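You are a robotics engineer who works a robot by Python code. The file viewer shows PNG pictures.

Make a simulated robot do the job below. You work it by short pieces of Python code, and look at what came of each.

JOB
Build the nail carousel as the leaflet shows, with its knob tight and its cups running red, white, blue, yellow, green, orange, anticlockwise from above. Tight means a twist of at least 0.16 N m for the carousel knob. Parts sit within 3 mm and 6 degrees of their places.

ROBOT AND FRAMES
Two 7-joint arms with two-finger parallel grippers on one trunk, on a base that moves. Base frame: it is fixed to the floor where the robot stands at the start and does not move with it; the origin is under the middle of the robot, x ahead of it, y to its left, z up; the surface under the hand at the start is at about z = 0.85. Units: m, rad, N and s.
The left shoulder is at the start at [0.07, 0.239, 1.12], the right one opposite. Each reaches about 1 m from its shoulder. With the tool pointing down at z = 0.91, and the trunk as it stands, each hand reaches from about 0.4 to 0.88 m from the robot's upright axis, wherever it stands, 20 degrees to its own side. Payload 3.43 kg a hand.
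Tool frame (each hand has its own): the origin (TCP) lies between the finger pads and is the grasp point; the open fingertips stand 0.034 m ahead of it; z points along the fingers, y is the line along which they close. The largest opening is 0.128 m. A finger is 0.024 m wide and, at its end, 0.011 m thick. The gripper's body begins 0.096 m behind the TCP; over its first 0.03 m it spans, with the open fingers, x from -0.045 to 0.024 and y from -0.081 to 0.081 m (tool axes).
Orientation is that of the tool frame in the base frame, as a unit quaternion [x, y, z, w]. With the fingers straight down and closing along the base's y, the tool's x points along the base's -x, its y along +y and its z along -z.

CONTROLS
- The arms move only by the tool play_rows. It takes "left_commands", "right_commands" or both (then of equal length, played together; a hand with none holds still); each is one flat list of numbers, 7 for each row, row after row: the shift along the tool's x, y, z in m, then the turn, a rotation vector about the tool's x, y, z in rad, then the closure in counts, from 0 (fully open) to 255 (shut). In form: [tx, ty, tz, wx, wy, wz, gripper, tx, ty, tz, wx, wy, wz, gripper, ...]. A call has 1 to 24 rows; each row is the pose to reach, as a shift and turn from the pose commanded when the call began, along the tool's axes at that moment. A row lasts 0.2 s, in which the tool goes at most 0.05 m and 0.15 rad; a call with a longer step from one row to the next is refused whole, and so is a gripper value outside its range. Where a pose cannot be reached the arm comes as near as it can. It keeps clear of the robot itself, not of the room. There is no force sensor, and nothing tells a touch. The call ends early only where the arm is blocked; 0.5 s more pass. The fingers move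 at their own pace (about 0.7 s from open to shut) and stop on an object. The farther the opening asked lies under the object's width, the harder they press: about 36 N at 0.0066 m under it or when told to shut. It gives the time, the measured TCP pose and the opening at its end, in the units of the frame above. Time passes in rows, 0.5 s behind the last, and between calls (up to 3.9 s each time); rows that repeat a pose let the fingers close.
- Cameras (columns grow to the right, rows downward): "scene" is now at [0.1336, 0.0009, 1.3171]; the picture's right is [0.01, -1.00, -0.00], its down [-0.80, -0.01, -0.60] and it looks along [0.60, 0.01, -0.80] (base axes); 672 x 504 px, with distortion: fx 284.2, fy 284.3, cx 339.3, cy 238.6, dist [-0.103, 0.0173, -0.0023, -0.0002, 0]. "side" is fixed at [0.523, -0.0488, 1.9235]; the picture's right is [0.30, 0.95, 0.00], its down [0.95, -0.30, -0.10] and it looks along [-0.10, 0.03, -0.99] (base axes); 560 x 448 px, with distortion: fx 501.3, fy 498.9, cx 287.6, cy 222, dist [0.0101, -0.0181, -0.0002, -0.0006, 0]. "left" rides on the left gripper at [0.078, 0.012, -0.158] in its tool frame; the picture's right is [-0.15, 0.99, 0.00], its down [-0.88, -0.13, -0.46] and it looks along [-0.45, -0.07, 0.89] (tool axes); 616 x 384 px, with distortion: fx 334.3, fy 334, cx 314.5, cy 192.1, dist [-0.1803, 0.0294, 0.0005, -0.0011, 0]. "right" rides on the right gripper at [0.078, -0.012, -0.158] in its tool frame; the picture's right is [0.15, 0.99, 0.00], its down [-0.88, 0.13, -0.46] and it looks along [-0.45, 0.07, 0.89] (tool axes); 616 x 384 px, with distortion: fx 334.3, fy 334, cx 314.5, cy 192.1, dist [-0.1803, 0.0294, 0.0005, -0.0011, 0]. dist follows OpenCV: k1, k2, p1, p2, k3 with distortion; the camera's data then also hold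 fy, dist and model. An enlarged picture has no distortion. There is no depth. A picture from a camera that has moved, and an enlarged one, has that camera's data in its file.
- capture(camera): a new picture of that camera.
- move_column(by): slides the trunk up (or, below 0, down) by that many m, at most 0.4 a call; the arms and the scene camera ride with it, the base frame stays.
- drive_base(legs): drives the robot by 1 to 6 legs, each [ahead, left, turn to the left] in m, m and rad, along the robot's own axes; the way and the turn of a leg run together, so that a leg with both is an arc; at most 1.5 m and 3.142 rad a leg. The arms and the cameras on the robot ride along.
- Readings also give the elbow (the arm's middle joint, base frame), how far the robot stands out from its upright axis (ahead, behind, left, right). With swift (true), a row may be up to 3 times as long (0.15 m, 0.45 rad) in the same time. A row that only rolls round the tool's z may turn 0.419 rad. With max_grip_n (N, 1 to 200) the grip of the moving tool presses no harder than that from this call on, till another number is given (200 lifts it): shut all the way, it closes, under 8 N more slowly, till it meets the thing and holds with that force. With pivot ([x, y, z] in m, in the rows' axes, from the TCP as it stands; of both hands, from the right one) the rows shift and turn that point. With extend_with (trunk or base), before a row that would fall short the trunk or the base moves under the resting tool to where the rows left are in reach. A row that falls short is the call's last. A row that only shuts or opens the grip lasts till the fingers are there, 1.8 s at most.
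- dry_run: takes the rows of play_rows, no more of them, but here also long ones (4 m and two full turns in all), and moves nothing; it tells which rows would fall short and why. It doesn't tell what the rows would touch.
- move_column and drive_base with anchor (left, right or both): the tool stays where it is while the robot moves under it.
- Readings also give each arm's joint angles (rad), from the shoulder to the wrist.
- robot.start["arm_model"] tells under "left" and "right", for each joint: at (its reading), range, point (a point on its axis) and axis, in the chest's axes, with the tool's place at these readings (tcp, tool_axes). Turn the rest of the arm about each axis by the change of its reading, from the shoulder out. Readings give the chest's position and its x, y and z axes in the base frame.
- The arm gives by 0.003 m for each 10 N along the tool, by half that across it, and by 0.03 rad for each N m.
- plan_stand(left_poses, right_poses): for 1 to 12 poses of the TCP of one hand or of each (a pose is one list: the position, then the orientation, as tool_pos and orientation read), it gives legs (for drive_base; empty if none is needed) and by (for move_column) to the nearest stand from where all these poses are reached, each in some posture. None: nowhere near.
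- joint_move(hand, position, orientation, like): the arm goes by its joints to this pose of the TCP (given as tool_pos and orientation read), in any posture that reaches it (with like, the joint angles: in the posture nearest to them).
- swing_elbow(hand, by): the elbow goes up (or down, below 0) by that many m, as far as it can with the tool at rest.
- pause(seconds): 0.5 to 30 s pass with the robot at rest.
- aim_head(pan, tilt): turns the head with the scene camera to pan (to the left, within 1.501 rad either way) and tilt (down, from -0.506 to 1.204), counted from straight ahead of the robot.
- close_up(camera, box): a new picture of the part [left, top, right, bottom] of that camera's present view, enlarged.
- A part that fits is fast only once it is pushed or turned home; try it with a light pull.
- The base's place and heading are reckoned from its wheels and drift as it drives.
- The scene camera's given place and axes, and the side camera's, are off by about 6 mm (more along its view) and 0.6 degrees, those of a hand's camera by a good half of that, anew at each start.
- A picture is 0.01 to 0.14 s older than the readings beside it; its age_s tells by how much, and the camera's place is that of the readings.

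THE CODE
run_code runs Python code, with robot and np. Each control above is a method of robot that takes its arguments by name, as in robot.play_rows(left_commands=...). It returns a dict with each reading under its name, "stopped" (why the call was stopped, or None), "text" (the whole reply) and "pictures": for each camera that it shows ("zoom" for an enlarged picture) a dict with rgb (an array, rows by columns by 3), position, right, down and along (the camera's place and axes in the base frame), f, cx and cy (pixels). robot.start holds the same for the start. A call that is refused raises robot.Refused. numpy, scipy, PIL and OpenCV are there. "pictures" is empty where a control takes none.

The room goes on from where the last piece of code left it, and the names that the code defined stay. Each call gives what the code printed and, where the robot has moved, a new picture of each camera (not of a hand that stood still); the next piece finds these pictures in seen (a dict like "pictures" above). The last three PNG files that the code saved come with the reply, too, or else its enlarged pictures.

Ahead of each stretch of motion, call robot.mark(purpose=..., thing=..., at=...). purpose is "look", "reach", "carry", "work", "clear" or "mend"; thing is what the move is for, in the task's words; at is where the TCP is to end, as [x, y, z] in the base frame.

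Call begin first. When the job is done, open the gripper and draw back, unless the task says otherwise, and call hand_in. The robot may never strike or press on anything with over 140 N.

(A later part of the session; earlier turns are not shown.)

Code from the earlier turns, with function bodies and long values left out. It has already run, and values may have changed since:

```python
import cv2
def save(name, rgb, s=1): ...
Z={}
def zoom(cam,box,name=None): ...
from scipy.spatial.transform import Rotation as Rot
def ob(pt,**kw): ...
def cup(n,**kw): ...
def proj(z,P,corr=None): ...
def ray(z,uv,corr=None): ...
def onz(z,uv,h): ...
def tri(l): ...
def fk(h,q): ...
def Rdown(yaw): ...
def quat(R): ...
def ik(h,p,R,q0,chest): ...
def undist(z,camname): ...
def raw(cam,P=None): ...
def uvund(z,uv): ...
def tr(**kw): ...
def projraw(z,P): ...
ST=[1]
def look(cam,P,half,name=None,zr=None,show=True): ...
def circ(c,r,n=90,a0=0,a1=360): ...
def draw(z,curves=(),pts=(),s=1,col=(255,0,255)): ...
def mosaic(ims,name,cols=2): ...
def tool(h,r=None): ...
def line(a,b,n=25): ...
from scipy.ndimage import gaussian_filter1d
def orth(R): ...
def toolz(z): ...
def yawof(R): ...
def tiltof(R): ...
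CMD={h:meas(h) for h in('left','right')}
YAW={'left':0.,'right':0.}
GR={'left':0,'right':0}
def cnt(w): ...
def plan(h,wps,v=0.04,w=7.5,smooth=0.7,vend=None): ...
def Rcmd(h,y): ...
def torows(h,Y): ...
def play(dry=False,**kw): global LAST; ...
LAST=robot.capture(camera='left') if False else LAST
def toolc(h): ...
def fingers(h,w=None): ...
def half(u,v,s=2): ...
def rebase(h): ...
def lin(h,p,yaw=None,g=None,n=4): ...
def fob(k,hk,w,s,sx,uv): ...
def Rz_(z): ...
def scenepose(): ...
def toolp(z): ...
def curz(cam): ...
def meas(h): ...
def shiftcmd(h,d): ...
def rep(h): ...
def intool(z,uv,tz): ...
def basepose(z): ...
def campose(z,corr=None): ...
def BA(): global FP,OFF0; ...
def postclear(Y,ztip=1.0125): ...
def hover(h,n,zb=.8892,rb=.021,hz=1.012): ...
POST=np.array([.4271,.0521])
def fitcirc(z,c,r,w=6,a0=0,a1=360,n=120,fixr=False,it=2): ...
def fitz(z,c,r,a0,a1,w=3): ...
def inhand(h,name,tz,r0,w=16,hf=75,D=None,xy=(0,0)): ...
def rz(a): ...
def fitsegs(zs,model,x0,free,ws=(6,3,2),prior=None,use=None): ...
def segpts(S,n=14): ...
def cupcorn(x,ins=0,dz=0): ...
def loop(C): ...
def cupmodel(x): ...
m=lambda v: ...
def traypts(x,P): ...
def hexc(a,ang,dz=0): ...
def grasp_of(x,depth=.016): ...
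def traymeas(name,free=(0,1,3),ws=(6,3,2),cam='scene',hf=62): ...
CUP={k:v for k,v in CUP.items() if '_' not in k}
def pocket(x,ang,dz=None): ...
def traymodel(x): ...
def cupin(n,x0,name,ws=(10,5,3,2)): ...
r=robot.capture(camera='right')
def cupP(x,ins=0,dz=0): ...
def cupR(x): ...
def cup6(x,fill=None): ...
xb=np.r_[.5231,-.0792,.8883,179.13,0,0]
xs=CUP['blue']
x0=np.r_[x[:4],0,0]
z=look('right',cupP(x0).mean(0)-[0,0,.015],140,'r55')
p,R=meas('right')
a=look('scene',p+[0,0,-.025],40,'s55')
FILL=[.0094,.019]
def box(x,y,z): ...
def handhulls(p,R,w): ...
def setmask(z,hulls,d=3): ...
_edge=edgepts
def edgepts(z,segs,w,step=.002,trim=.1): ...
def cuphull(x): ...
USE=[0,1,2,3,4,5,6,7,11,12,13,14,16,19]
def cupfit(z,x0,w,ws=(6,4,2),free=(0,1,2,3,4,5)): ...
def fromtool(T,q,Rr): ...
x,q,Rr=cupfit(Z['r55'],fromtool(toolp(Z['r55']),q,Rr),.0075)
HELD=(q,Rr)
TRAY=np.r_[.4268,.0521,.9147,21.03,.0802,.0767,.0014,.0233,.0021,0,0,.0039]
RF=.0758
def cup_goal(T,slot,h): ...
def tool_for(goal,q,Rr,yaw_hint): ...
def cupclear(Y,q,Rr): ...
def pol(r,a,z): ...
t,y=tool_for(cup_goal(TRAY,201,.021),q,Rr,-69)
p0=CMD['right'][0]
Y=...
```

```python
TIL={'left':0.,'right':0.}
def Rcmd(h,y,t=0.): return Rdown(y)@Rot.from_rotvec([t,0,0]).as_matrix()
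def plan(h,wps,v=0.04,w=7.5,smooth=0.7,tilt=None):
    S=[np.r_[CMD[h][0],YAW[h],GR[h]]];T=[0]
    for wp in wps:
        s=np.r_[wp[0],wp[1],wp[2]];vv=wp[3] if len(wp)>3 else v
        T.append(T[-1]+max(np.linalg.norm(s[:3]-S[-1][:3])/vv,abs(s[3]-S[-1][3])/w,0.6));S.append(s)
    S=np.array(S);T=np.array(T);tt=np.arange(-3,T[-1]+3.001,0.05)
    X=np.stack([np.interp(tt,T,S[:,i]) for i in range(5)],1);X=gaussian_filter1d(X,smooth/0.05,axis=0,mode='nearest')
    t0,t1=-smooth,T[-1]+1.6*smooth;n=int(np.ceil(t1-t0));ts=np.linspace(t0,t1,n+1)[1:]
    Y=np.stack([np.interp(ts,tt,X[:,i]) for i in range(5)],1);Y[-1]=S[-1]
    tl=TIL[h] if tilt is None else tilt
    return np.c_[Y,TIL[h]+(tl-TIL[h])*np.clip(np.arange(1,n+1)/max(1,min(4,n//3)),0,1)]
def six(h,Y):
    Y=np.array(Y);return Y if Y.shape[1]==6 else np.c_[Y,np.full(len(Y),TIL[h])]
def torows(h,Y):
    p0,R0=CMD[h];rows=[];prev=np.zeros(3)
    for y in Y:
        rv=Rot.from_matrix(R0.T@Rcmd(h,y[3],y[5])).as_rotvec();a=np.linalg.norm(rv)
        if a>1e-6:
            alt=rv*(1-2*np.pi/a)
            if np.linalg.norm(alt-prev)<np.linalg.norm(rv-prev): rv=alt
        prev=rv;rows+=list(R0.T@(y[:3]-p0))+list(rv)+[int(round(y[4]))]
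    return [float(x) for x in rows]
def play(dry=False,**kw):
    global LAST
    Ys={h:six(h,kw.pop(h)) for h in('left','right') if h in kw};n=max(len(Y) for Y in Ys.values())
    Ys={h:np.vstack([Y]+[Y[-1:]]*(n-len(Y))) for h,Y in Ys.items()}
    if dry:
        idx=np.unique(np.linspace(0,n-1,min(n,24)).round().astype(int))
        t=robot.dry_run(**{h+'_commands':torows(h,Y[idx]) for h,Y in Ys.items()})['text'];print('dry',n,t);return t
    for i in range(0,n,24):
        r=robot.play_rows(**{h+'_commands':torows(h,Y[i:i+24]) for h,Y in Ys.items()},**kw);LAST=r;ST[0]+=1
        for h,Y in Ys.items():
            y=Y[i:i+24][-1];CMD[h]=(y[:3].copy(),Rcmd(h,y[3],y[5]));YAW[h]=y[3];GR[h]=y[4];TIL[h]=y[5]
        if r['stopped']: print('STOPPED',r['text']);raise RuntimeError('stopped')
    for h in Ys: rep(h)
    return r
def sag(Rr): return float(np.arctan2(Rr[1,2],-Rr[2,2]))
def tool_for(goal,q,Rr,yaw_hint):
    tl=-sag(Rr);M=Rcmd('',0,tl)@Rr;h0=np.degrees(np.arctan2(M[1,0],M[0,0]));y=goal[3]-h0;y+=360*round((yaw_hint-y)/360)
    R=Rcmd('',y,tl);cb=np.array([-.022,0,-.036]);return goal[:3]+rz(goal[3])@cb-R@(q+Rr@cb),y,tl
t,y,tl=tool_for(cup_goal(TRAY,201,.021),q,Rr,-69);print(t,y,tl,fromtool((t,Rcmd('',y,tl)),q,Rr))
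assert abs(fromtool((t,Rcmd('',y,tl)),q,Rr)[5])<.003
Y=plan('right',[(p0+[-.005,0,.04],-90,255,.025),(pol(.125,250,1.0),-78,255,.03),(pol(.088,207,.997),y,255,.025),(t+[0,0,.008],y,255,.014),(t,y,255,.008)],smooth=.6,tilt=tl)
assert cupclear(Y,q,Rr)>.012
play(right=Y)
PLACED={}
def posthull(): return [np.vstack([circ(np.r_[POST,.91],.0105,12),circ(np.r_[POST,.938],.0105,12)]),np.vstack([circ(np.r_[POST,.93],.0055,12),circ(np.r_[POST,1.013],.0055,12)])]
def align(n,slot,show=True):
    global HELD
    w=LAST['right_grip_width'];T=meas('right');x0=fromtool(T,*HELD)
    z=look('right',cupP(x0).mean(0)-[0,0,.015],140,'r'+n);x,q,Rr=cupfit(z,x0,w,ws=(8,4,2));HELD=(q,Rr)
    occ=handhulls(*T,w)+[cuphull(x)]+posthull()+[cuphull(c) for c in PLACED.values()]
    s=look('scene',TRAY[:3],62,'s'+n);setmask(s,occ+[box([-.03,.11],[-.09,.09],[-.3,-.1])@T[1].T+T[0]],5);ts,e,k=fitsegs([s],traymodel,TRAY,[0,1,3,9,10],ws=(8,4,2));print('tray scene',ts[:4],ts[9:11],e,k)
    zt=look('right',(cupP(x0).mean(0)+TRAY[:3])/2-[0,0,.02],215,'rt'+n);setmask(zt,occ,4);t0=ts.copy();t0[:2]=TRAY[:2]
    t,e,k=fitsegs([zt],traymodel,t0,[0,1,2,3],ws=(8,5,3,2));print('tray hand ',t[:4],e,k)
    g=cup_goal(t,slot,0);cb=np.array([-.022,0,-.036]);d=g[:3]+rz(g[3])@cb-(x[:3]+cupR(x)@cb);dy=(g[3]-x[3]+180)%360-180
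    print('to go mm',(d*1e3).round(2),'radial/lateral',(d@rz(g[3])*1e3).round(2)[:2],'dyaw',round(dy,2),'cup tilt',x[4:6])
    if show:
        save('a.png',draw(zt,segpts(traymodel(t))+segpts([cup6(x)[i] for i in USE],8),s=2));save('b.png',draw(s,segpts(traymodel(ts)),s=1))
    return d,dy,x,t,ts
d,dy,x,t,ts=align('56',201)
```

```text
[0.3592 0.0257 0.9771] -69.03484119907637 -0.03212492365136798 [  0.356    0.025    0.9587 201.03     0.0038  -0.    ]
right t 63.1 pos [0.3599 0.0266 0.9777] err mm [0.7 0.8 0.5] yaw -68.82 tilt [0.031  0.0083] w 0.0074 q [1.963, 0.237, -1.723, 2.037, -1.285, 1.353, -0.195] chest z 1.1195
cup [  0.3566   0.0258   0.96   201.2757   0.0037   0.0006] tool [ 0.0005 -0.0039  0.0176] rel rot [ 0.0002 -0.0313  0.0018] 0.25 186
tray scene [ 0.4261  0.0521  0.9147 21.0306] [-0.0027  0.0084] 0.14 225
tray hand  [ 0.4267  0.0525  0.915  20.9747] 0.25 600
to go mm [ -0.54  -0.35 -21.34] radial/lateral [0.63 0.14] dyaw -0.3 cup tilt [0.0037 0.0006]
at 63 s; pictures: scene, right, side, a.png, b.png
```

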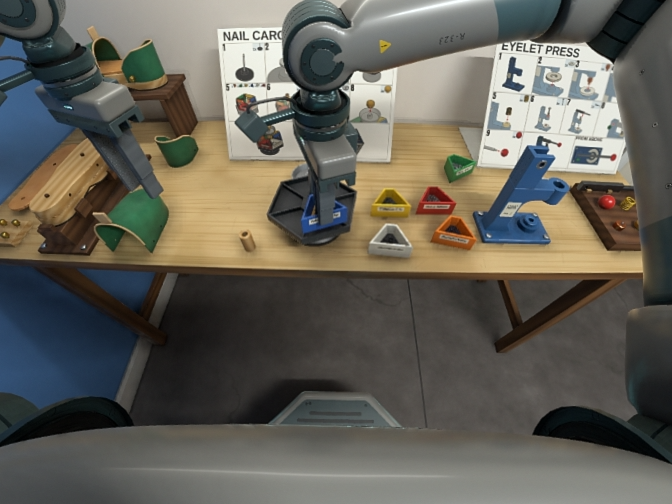

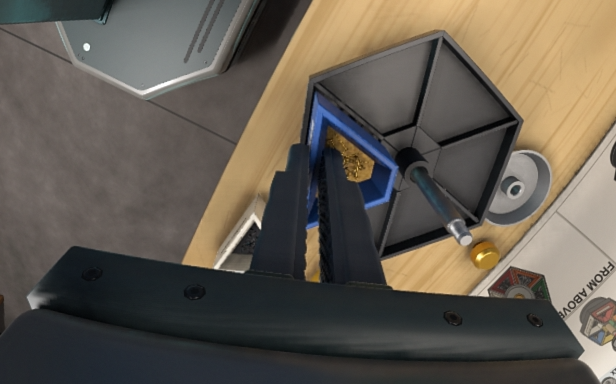

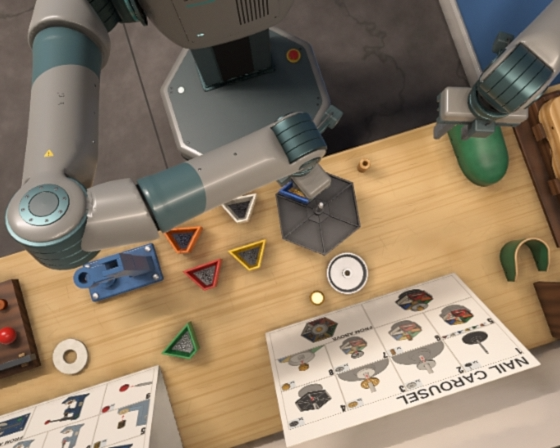

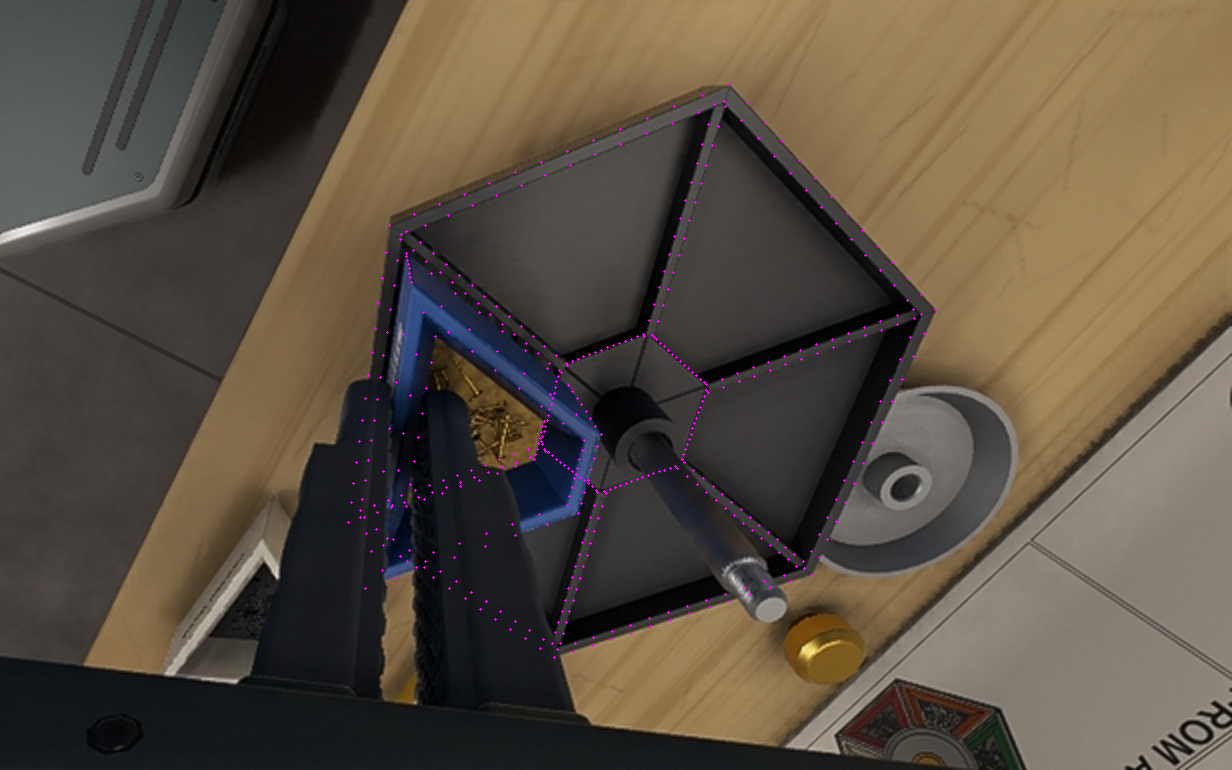

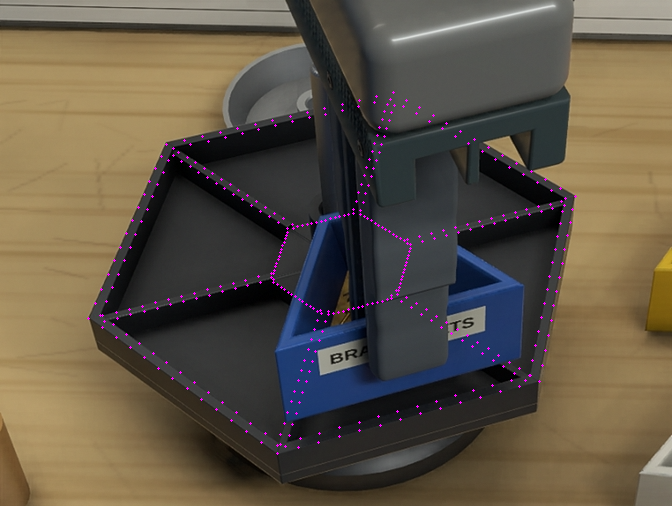

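```python
def align(n,slot,show=True,ws=(10,6,3,2)):
    global HELD
    w=LAST['right_grip_width'];T=meas('right');x0=fromtool(T,*HELD)
    z=look('right',cupP(x0).mean(0)-[0,0,.015],140,'r'+n);x,q,Rr=cupfit(z,x0,w,ws=(8,4,2));HELD=(q,Rr)
    occ=handhulls(*T,w)+[cuphull(x)]+posthull()+[cuphull(c) for c in PLACED.values()]
    zt=look('right',(cupP(x0).mean(0)+TRAY[:3])/2-[0,0,.02],215,'rt'+n);setmask(zt,occ,4)
    t1,e,k=fitsegs([zt],traymodel,TRAY,[0,1,2,3],ws=ws);print('tray fixed tilt',t1[:4],t1[9:11],e,k)
    t,e,k=fitsegs([zt],traymodel,t1,[0,1,2,3,9,10],ws=(3,2),prior=[.01,.01,.002,5,.004,.004]);print('tray free tilt ',t[:4],t[9:11],e,k)
    for tt in(t1,t):
        g=cup_goal(tt,slot,0);cb=np.array([-.022,0,-.036]);gb=traypts(tt,[rz(g[3])@[RF-.022,0,-.013]])[0];gr=traypts(tt,[rz(g[3])@[RF-.022,0,-.004]])[0]
        d=np.r_[gr[:2],gb[2]]-(x[:3]+cupR(x)@cb);dy=(g[3]-x[3]+180)%360-180
        print('to go mm',(d*1e3).round(2),'radial/lateral',(d@rz(g[3])*1e3).round(2)[:2],'dyaw',round(dy,2),'cup tilt',x[4:6])
    if show: save('a.png',draw(zt,segpts(traymodel(t))+segpts([cup6(x)[i] for i in USE],8),s=2))
    return d,dy,x,t
d,dy,x,t=align('57',201,False)
assert np.abs(d[:2]).max()<.002
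p=CMD['right'][0]+d;y=YAW['right']+dy
Y=plan('right',[(p+[0,0,.017],y,255,.004),(p+[0,0,.0003],y,255,.006)],smooth=.4);print(Y)
play(right=Y)
d,dy,x,t=align('58',201)
s=look('scene',TRAY[:3],62,'s58');save('b.png',draw(s,s=2))
```

```text
cup [  0.3567   0.0258   0.9599 201.2949   0.0032  -0.0005] tool [ 0.0005 -0.0038  0.0176] rel rot [-0.0003 -0.0324  0.0022] 0.27 187
tray fixed tilt [ 0.4268  0.0525  0.9144 20.9864] [0. 0.] 0.25 602
tray free tilt  [ 0.4268  0.0524  0.9145 21.0697] [0.0043 0.0021] 0.23 607
to go mm [ -0.59  -0.42 -22.57] radial/lateral [0.7  0.18] dyaw -0.31 cup tilt [ 0.0032 -0.0005]
to go mm [ -0.61  -0.56 -22.42] radial/lateral [0.77 0.3 ] dyaw -0.23 cup tilt [ 0.0032 -0.0005]
[[  0.3589   0.0255   0.9752 -69.115  255.      -0.0321]
 [  0.3586   0.0252   0.9716 -69.2303 255.      -0.0321]
 [  0.3585   0.0252   0.9668 -69.2595 255.      -0.0321]
 [  0.3585   0.0252   0.9616 -69.26   255.      -0.0321]
 [  0.3585   0.0252   0.9568 -69.26   255.      -0.0321]
 [  0.3585   0.0252   0.955  -69.26   255.      -0.0321]]
right t 64.7 pos [0.3588 0.026  0.9591] err mm [0.2 0.8 4.1] yaw -69.22 tilt [0.0351 0.0141] w 0.0074 q [1.934, 0.237, -1.745, 2.056, -1.332, 1.33, -0.168] chest z 1.1197
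cup [  0.3558   0.0252   0.9408 200.9192  -0.0022   0.0116] tool [ 0.0004 -0.0038  0.0182] rel rot [-0.0015 -0.0262  0.0023] 0.24 187
tray fixed tilt [ 0.426   0.0524  0.9154 20.8685] [0. 0.] 0.25 565
tray free tilt  [ 0.4261  0.0523  0.9151 20.9252] [ 0.0045 -0.0042] 0.21 574
to go mm [-0.94 -0.13 -2.65] radial/lateral [ 0.92 -0.22] dyaw -0.05 cup tilt [-0.0022  0.0116]
to go mm [-0.83 -0.2  -3.25] radial/lateral [ 0.85 -0.11] dyaw 0.01 cup tilt [-0.0022  0.0116]
at 65 s; pictures: scene, right, side, a.png, b.png
```

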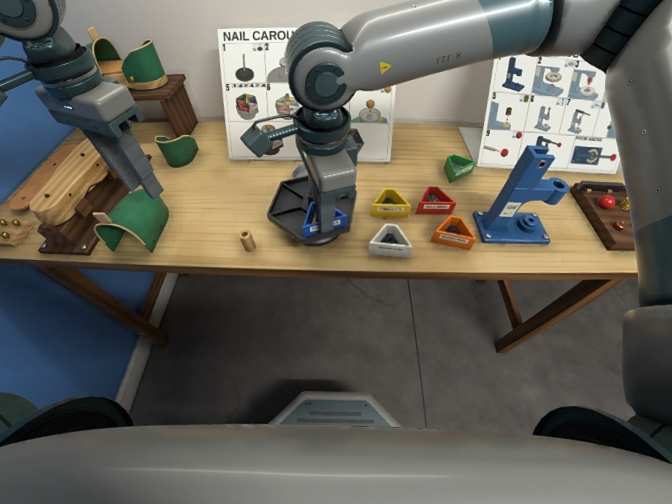

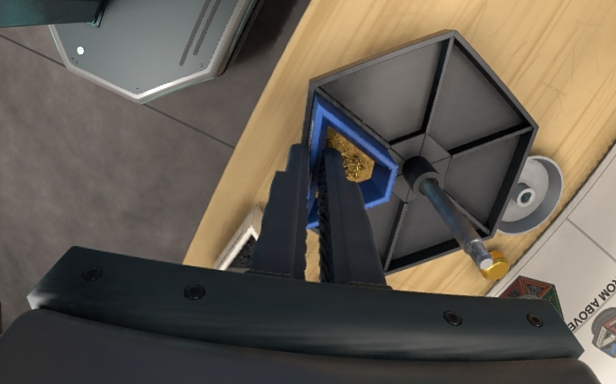

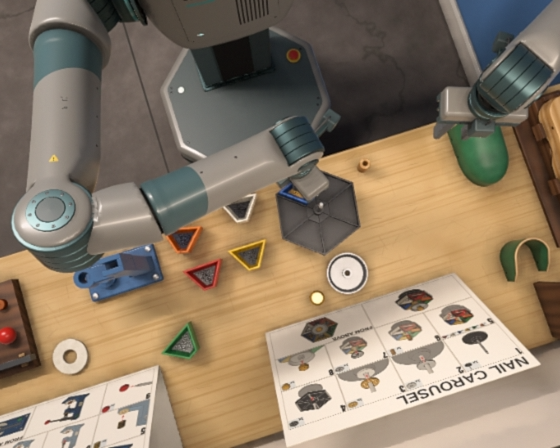

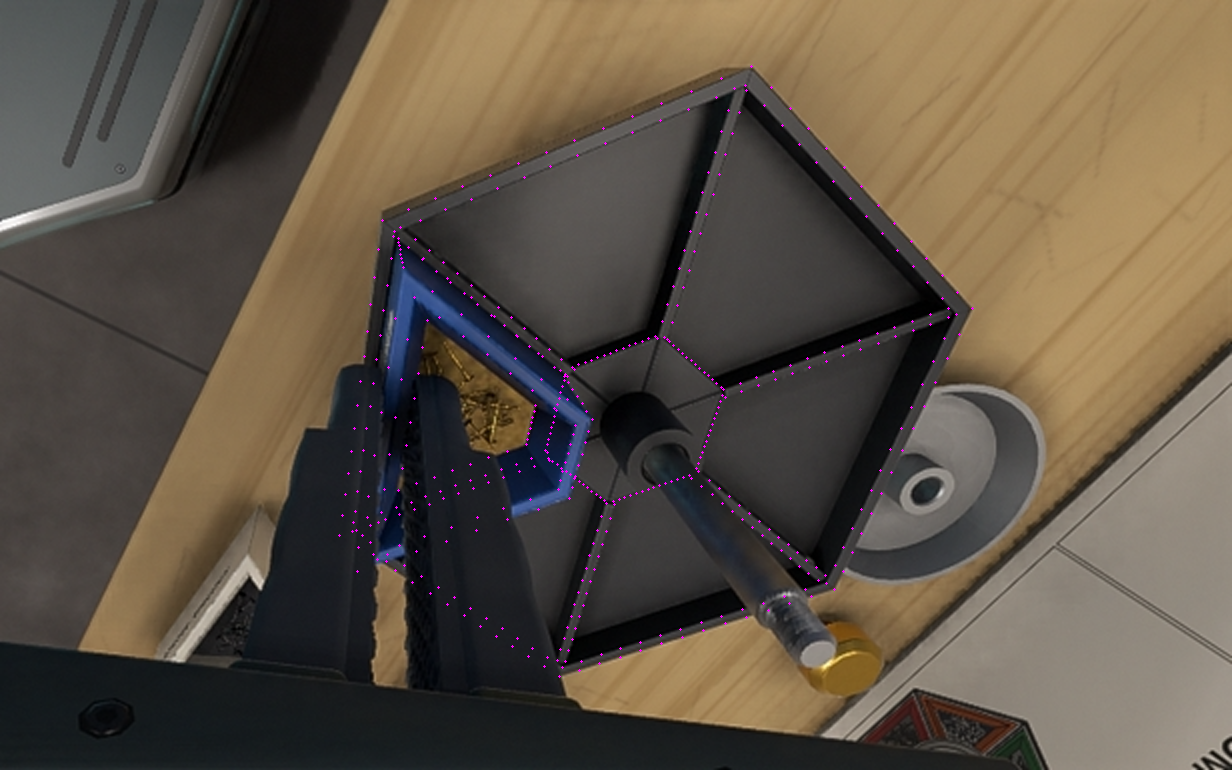

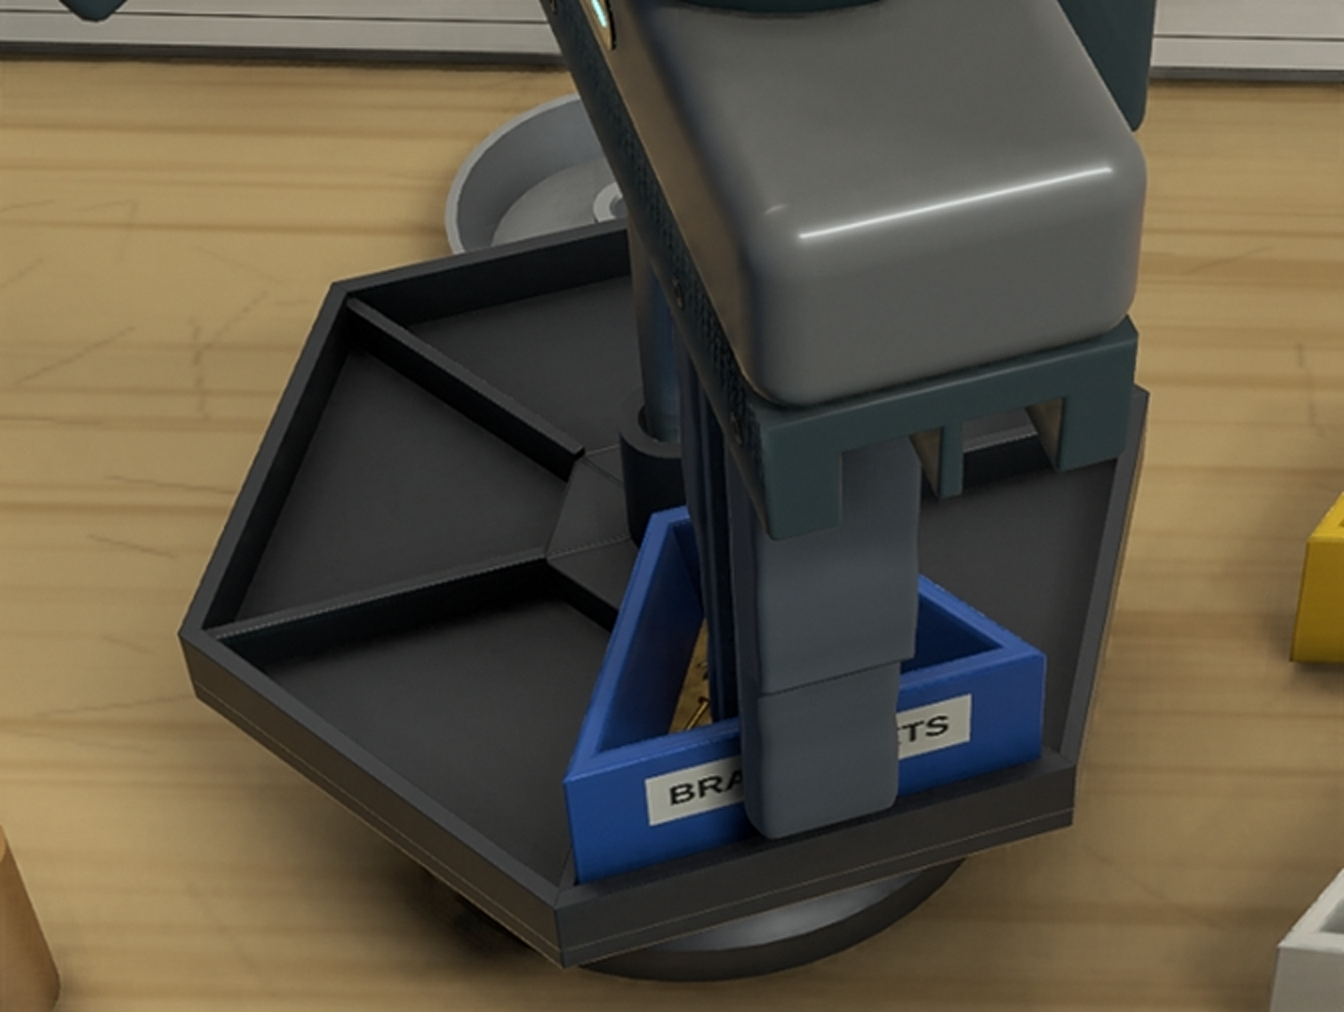

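```python
z=Z['s51'];z.pop('mask',None);T0,_,_=fitsegs([z],traymodel,TRAY,[0,1,3],ws=(3,2))
for ang in(21,81,321):
    m=lambda v:[loop(pocket(T0,T0[3]+60*round((ang-T0[3])/60),-v[0]))[0]];print(ang,fitsegs([z],m,[.011],[0],ws=(6,3)))
for ang in(201,141,261):
    m=lambda v:[loop(pocket(T0,T0[3]+60*round((ang-T0[3])/60),-v[0]))[2]];print(ang,fitsegs([z],m,[.011],[0],ws=(6,3)))
im=np.clip(z['rgb'].astype(float)*2.5,0,255).astype(np.uint8);zz=dict(z,rgb=im)
save('a.png',draw(zz,[c for i in range(6) for c in segpts(loop(pocket(T0,T0[3]+60*i,-.011)),6)],s=2))
```

```text
21 (array([0.0121]), 0.05, 36)
81 (array([0.0119]), 0.03, 42)
321 (array([0.0118]), 0.0, 42)
201 (array([0.0121]), 0.04, 11)
141 (array([0.0117]), 0.02, 11)
261 (array([0.0028]), 0.14, 11)
at 65 s; pictures: a.png
```

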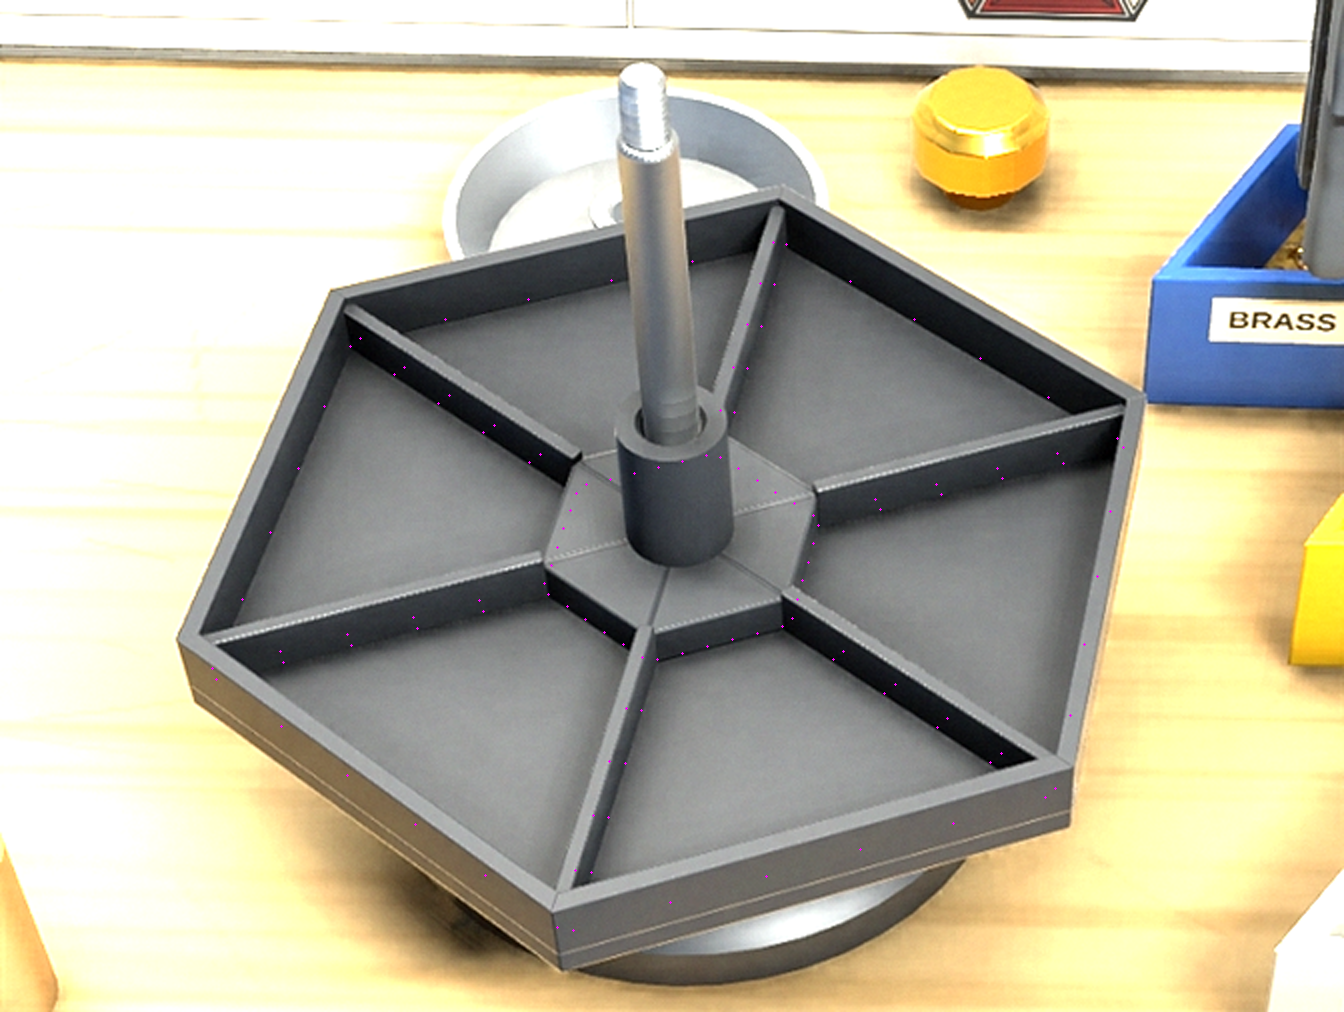

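```python
FD=.012
p=CMD['right'][0]+np.r_[d[:2],.0012];y=YAW['right'];G0=cnt(.018)
robot.mark(purpose="clear",thing="blue cup",at=[.345,.02,1.01])
play(right=np.array([np.r_[p,y,255],np.r_[p,y,G0]]))
def seat(n,x0,slot):
    w=LAST['right_grip_width'];T=meas('right')
    z=look('right',cupP(x0).mean(0)-[0,0,.015],140,'r'+n);setmask(z,handhulls(*T,w));x,e,k=fitsegs([z],cup6,x0,[0,1,2,3,4,5],ws=(10,5,2),use=[0,1,2,3,4,5,6,7,12,13,14])
    occ=handhulls(*T,w)+[cuphull(x)]+posthull()+[cuphull(c) for c in PLACED.values()]
    zt=look('right',(cupP(x0).mean(0)+TRAY[:3])/2-[0,0,.02],215,'rt'+n);setmask(zt,occ,4)
    t,e2,k=fitsegs([zt],traymodel,TRAY,[0,1,2,3,9,10],ws=(10,6,3,2),prior=[.01,.01,.002,5,.01,.01])
    a=t[3]+60*round((slot-t[3])/60);g=traypts(t,[rz(a)@[RF,0,-FD+.036]])[0]
    print('cup',x,e,'tray',t[:4],t[9:11],e2,'cup - seat (radial,lateral,up) mm',((x[:3]-g)@rz(a)*1e3).round(1),'dyaw',round((x[3]-a+180)%360-180,2))
    save('a.png',draw(zt,segpts(traymodel(t),8)+segpts(cup6(x)[:8],8),s=2));return x,t
x,t=seat('59',x,201)
s=look('scene',TRAY[:3],62,'s59');save('b.png',draw(s,s=2))
```

```text
right t 65.3 pos [0.3574 0.025  0.9564] err mm [-0.3  0.1  0.2] yaw -69.15 tilt [0.0331 0.0128] w 0.0182 q [1.934, 0.236, -1.745, 2.059, -1.333, 1.33, -0.166] chest z 1.1195
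cup [  0.355    0.0249   0.9406 200.6998  -0.0028   0.0094] 0.34 tray [ 0.4256  0.0517  0.9135 20.9653] [0.0021 0.0006] 0.22 cup - seat (radial,lateral,up) mm [-0.3 -0.3  3.1] dyaw -0.27
at 65 s; pictures: scene, right, side, a.png, b.png
```

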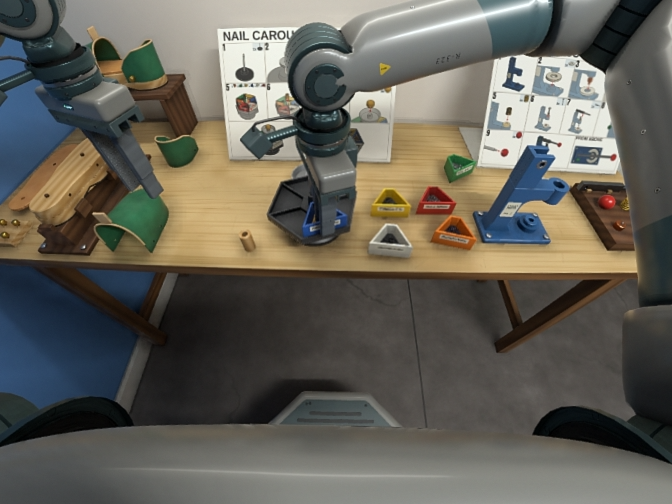

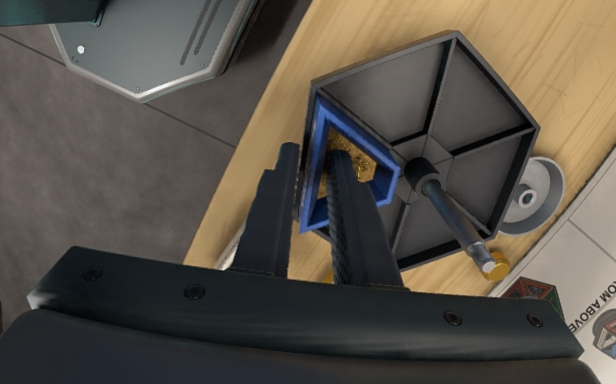

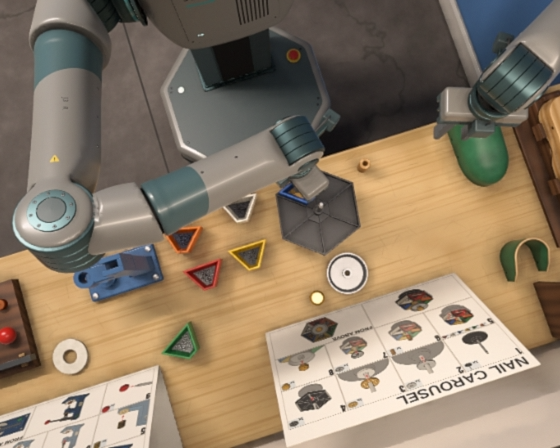

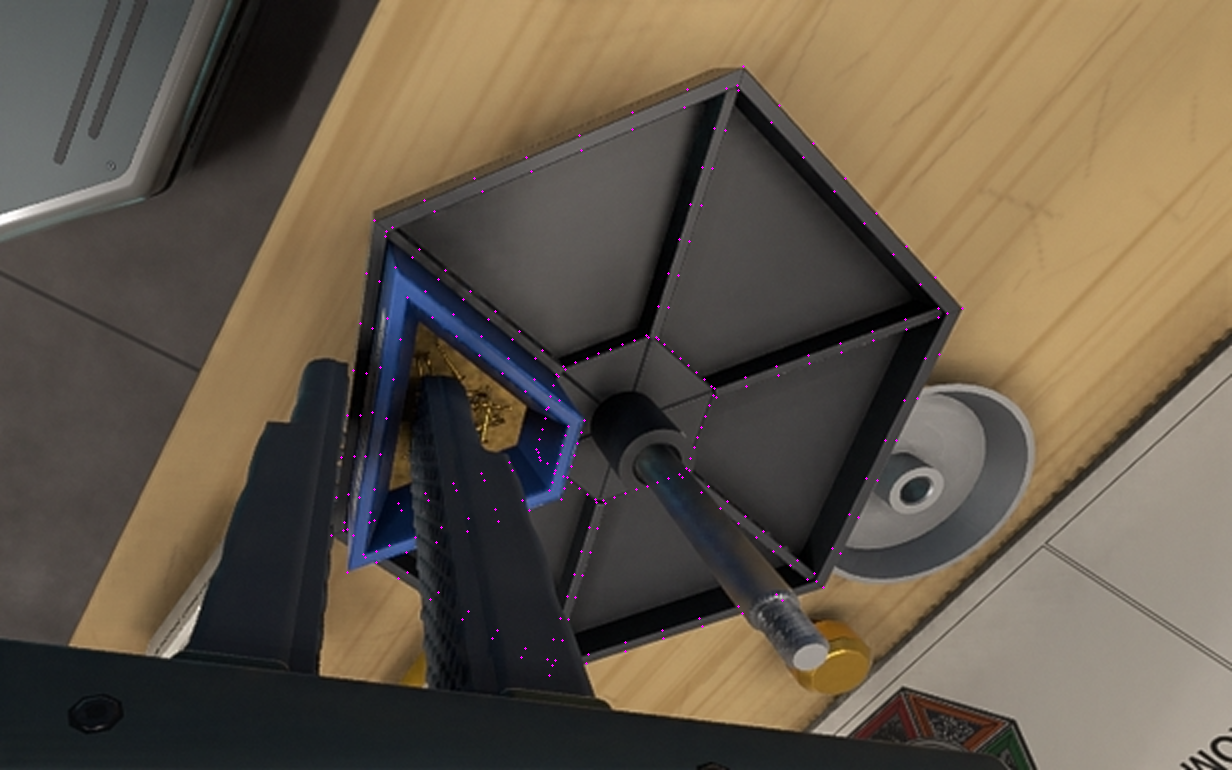

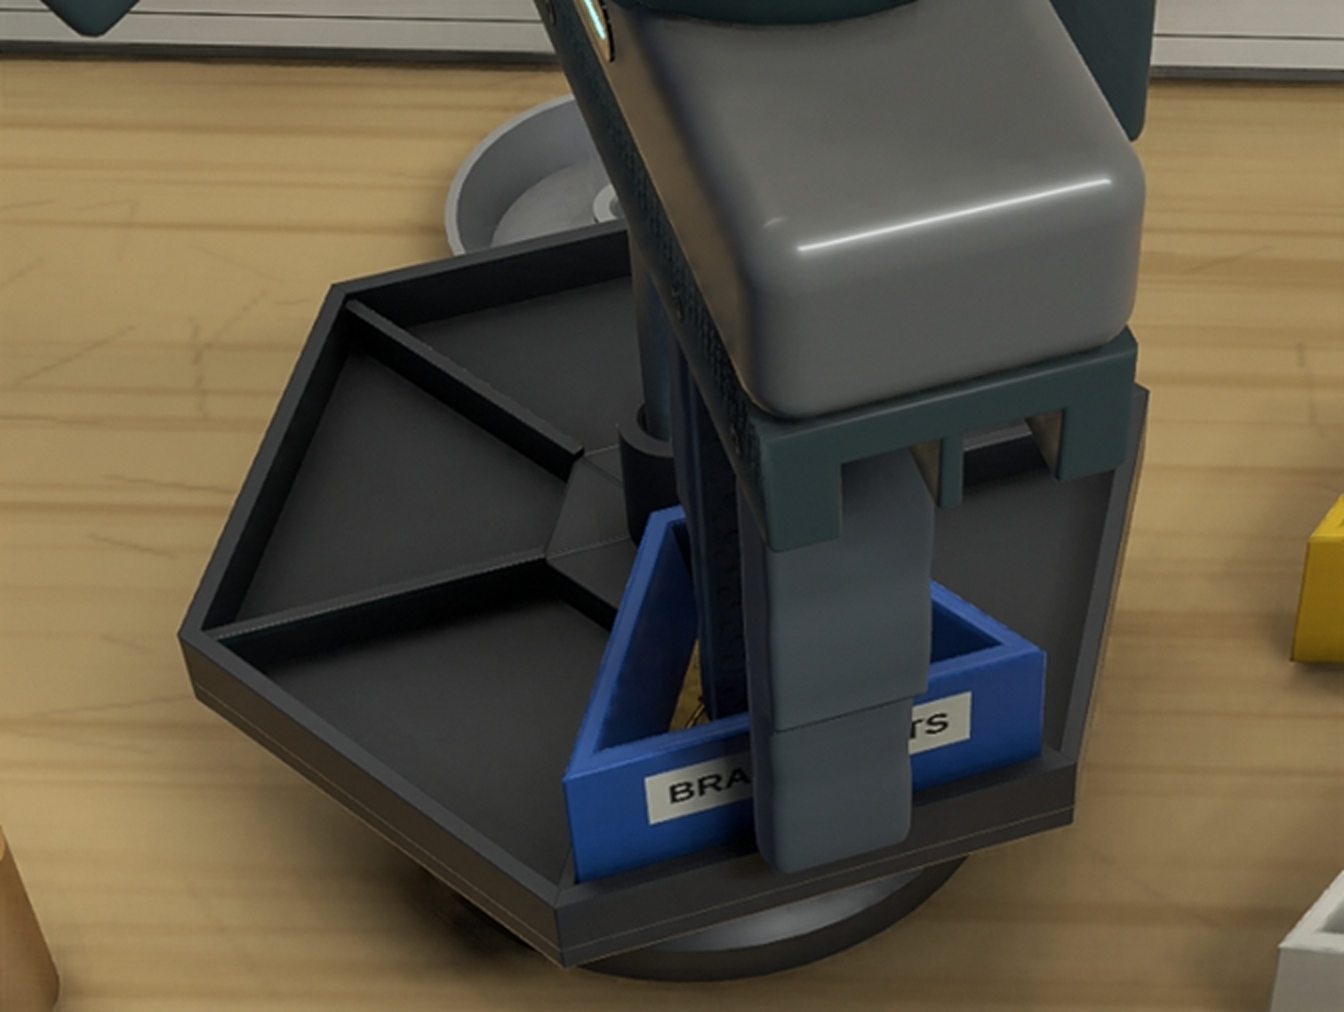

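```python
HE=.0385
def cup_goal(T,slot,h):
    a=T[3]+60*round((slot-T[3])/60);return np.r_[traypts(T,[rz(a)@[RF,0,-FD+HE+h]])[0],a]
def placed(slot): return np.r_[cup_goal(TRAY,slot,0),0,0]
SLOT={'green':321,'orange':21,'red':81,'white':141,'blue':201,'yellow':261}
PLACED['blue']=placed(201)
def grasp2(n):
    x=CUP[n];return np.r_[(x[:3]+rz(x[3])@[-.0037,0,0])[:2]+[-.0006,.0005],.9048],x[3]-270-.3
def pick(n,via,close=True,zend=None):
    gp,gy=grasp2(n);robot.mark(purpose="reach",thing=n+" cup",at=[*map(float,gp)])
    W=via+[(gp+[0,0,.06],gy,G0,.04),(gp+[0,0,.022],gy,G0,.025)]+([(gp,gy,G0,.012)] if close else [])
    Y=plan('right',W,smooth=.6,tilt=0.)
    if close: Y=np.vstack([Y,np.r_[gp,gy,255,0],np.r_[gp,gy,255,0]])
    print(len(Y),'post clearance',postclear(Y));assert postclear(Y)>.012
    return Y
def held(n,name):
    global HELD
    T=meas('right');x0=fromtool(T,np.array([0,-.004,.018]),Rdown(-90).T@rz(180))
    z=look('right',cupP(x0).mean(0)-[0,0,.015],140,name);x,q,Rr=cupfit(z,x0,LAST['right_grip_width'],ws=(9,5,2));HELD=(q,Rr)
    save('a.png',draw(z,segpts([cup6(x)[i] for i in USE]),s=1));return x
p0=CMD['right'][0]
Y=pick('orange',[(p0+[0,0,.04],-69,G0,.02),([.355,-.06,1.005],-80,G0)]);print(Y)
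play(dry=True,right=Y);play(right=Y);print(LAST['right_elbow'])
x=held('orange','r60')
s=look('scene',TRAY[:3],62,'s60');setmask(s,posthull()+[cuphull(c) for c in PLACED.values()]);t,e,k=fitsegs([s],traymodel,TRAY,[0,1,3,9,10]);print('tray',t[:4],t[9:11],e);save('b.png',draw(s,segpts(cup6(PLACED['blue'])[:8]),s=2))
```

```text
16 post clearance 0.0425
[[   0.3577    0.0249    0.9654  -69.2031  219.       -0.0241]
 [   0.3577    0.0235    0.982   -69.2881  219.       -0.0161]
 [   0.3572    0.0091    0.9953  -71.0717  219.       -0.008 ]
 [   0.3562   -0.024     1.001   -75.3525  219.        0.    ]
 [   0.3566   -0.0617    1.0017  -80.3091  219.        0.    ]
 [   0.36     -0.0988    0.9955  -85.3956  219.        0.    ]
 [   0.3646   -0.1358    0.9869  -90.5227  219.        0.    ]
 [   0.3692   -0.1727    0.978   -95.643   219.        0.    ]
 [   0.3735   -0.2069    0.968  -100.3859  219.        0.    ]
 [   0.3758   -0.2252    0.9517 -102.9314  219.        0.    ]
 [   0.3762   -0.2279    0.9314 -103.3046  219.        0.    ]
 [   0.3762   -0.228     0.9167 -103.3131  219.        0.    ]
 [   0.3762   -0.228     0.9077 -103.3131  219.        0.    ]
 [   0.3762   -0.228     0.9048 -103.3131  219.        0.    ]
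 [   0.3762   -0.228     0.9048 -103.3131  255.        0.    ]
 [   0.3762   -0.228     0.9048 -103.3131  255.        0.    ]]
dry 16 every row is in reach
right t 69.2 pos [ 0.3758 -0.2284  0.9065] err mm [-0.4 -0.4  1.7] yaw -103.25 tilt [ 0.0043 -0.0012] w 0.0078 q [1.902, 0.859, -1.922, 2.26, -1.471, 1.361, 0.017] chest z 1.1219
[0.2666, -0.5438, 1.2073]
cup [  0.372   -0.2271   0.8881 166.8555   0.0153  -0.0064] tool [ 0.0004 -0.004   0.0184] rel rot [ 0.0152 -0.0108  0.0018] 0.28 189
tray [ 0.4264  0.0522  0.9147 21.1301] [ 0.0016 -0.0015] 0.24
at 69 s; pictures: scene, right, side, a.png, b.png
```

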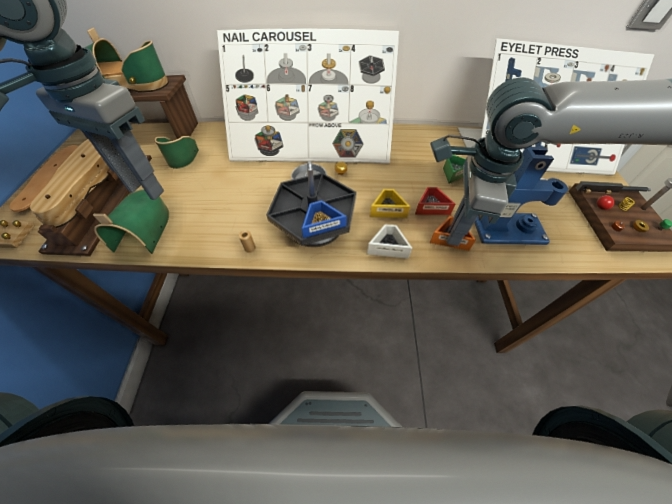

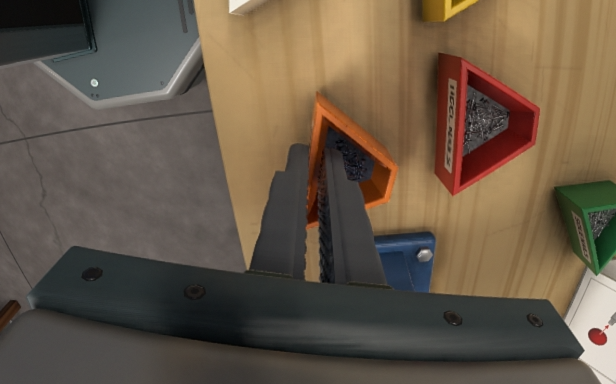

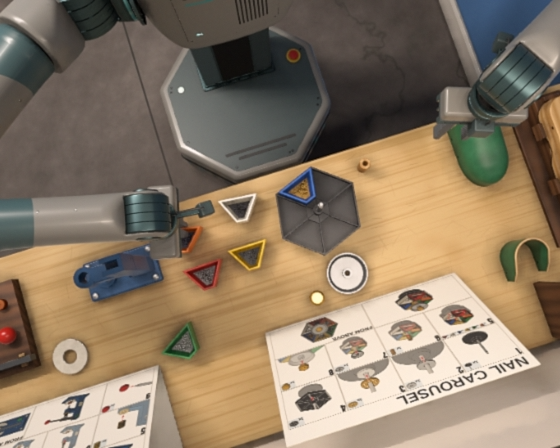

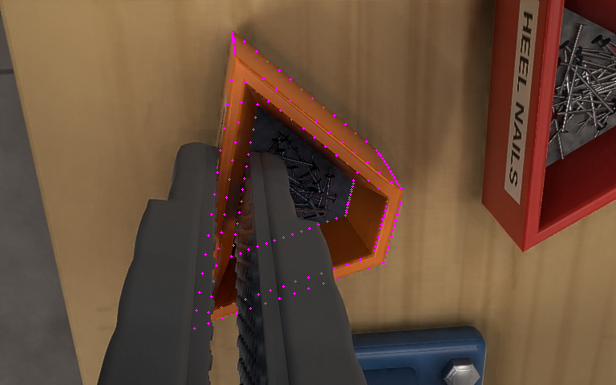

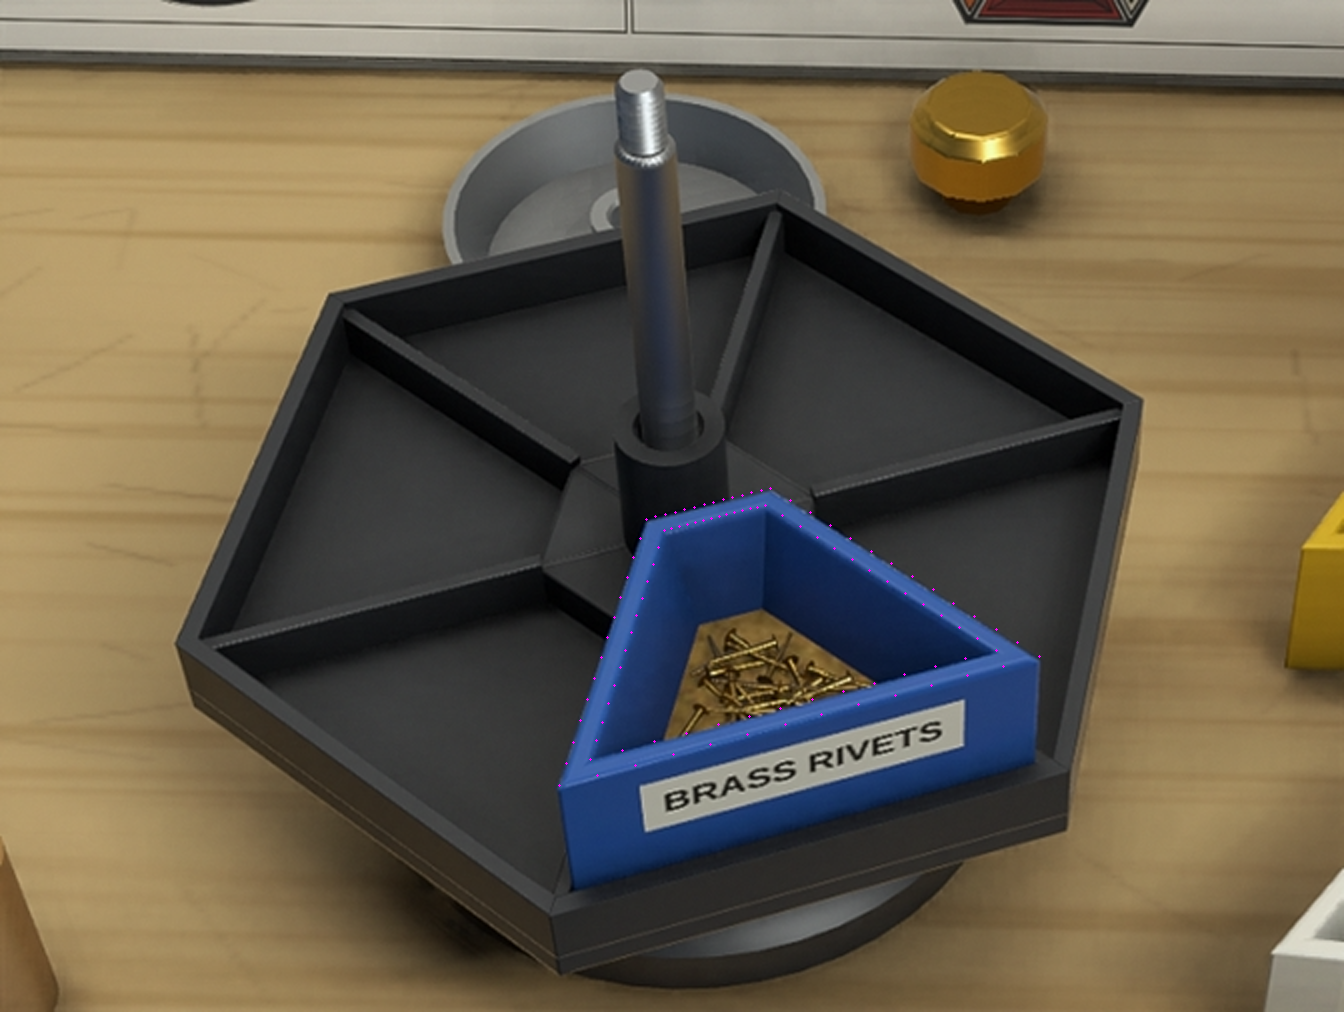

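```python
SAGR=(Rdown(-90).T@rz(180))@Rot.from_rotvec([0,-.032,0]).as_matrix()
def carry(n,via,hint,h=.02,w=8.3):
    global HELD
    q=HELD[0]+[0,.0002,-.0006];HELD=(q,SAGR);t,y,tl=tool_for(cup_goal(TRAY,SLOT[n],h),q,SAGR,hint)
    robot.mark(purpose="carry",thing=n+" cup",at=[float(t[0]),float(t[1]),float(t[2]-h)])
    W=via(y)+[(t+[0,0,.008],y,255,.014),(t,y,255,.008)]
    Y=plan('right',W,w=w,smooth=.6,tilt=tl);print(len(Y),'cup clear',cupclear(Y,q,SAGR),'fingers',postclear(Y));return Y
p0=CMD['right'][0]
Y=carry('orange',lambda y:[(p0+[0,.003,.03],-104,255,.02),(p0+[.02,.03,.085],-125,255,.03),([.49,-.085,1.002],-195,255),(pol(.115,-5,1.0),-238,255),(pol(.085,18,.996),y,255,.025)],-249);print(Y)
print(play(dry=True,right=Y))
```

```text
24 cup clear 0.0206 fingers 0.0493
[[   0.3762   -0.227     0.9142 -103.581   255.       -0.008 ]
 [   0.3775   -0.2238    0.932  -105.2414  255.       -0.016 ]
 [   0.3828   -0.2161    0.9525 -110.9343  255.       -0.024 ]
 [   0.3904   -0.2058    0.973  -118.8236  255.       -0.032 ]
 [   0.3992   -0.1945    0.9872 -126.9002  255.       -0.032 ]
 [   0.4096   -0.1819    0.9914 -134.9787  255.       -0.032 ]
 [   0.4204   -0.1688    0.9929 -143.0572  255.       -0.032 ]
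 [   0.4312   -0.1558    0.9944 -151.1356  255.       -0.032 ]
 [   0.442    -0.1428    0.9958 -159.2141  255.       -0.032 ]
 [   0.4529   -0.1297    0.9972 -167.2926  255.       -0.032 ]
 [   0.4637   -0.1167    0.9986 -175.371   255.       -0.032 ]
 [   0.4745   -0.1036    1.     -183.4495  255.       -0.032 ]
 [   0.4852   -0.0896    1.0012 -191.528   255.       -0.032 ]
 [   0.4955   -0.0707    1.0017 -199.6064  255.       -0.032 ]
 [   0.5052   -0.0475    1.0014 -207.6849  255.       -0.032 ]
 [   0.5149   -0.0236    1.001  -215.7634  255.       -0.032 ]
 [   0.5246    0.0002    1.0007 -223.8408  255.       -0.032 ]
 [   0.5335    0.0239    1.0002 -231.8306  255.       -0.032 ]
 [   0.5339    0.0456    0.9993 -238.9435  255.       -0.032 ]
 [   0.5211    0.0637    0.9974 -244.5322  255.       -0.032 ]
 [   0.5066    0.0756    0.9936 -248.1267  255.       -0.032 ]
 [   0.4971    0.0784    0.987  -248.9384  255.       -0.032 ]
 [   0.4945    0.0785    0.9811 -248.9699  255.       -0.032 ]
 [   0.4944    0.0785    0.9791 -248.97    255.       -0.032 ]]
dry 24 every row is in reach
every row is in reach
at 69 s; pictures: scene, side
```

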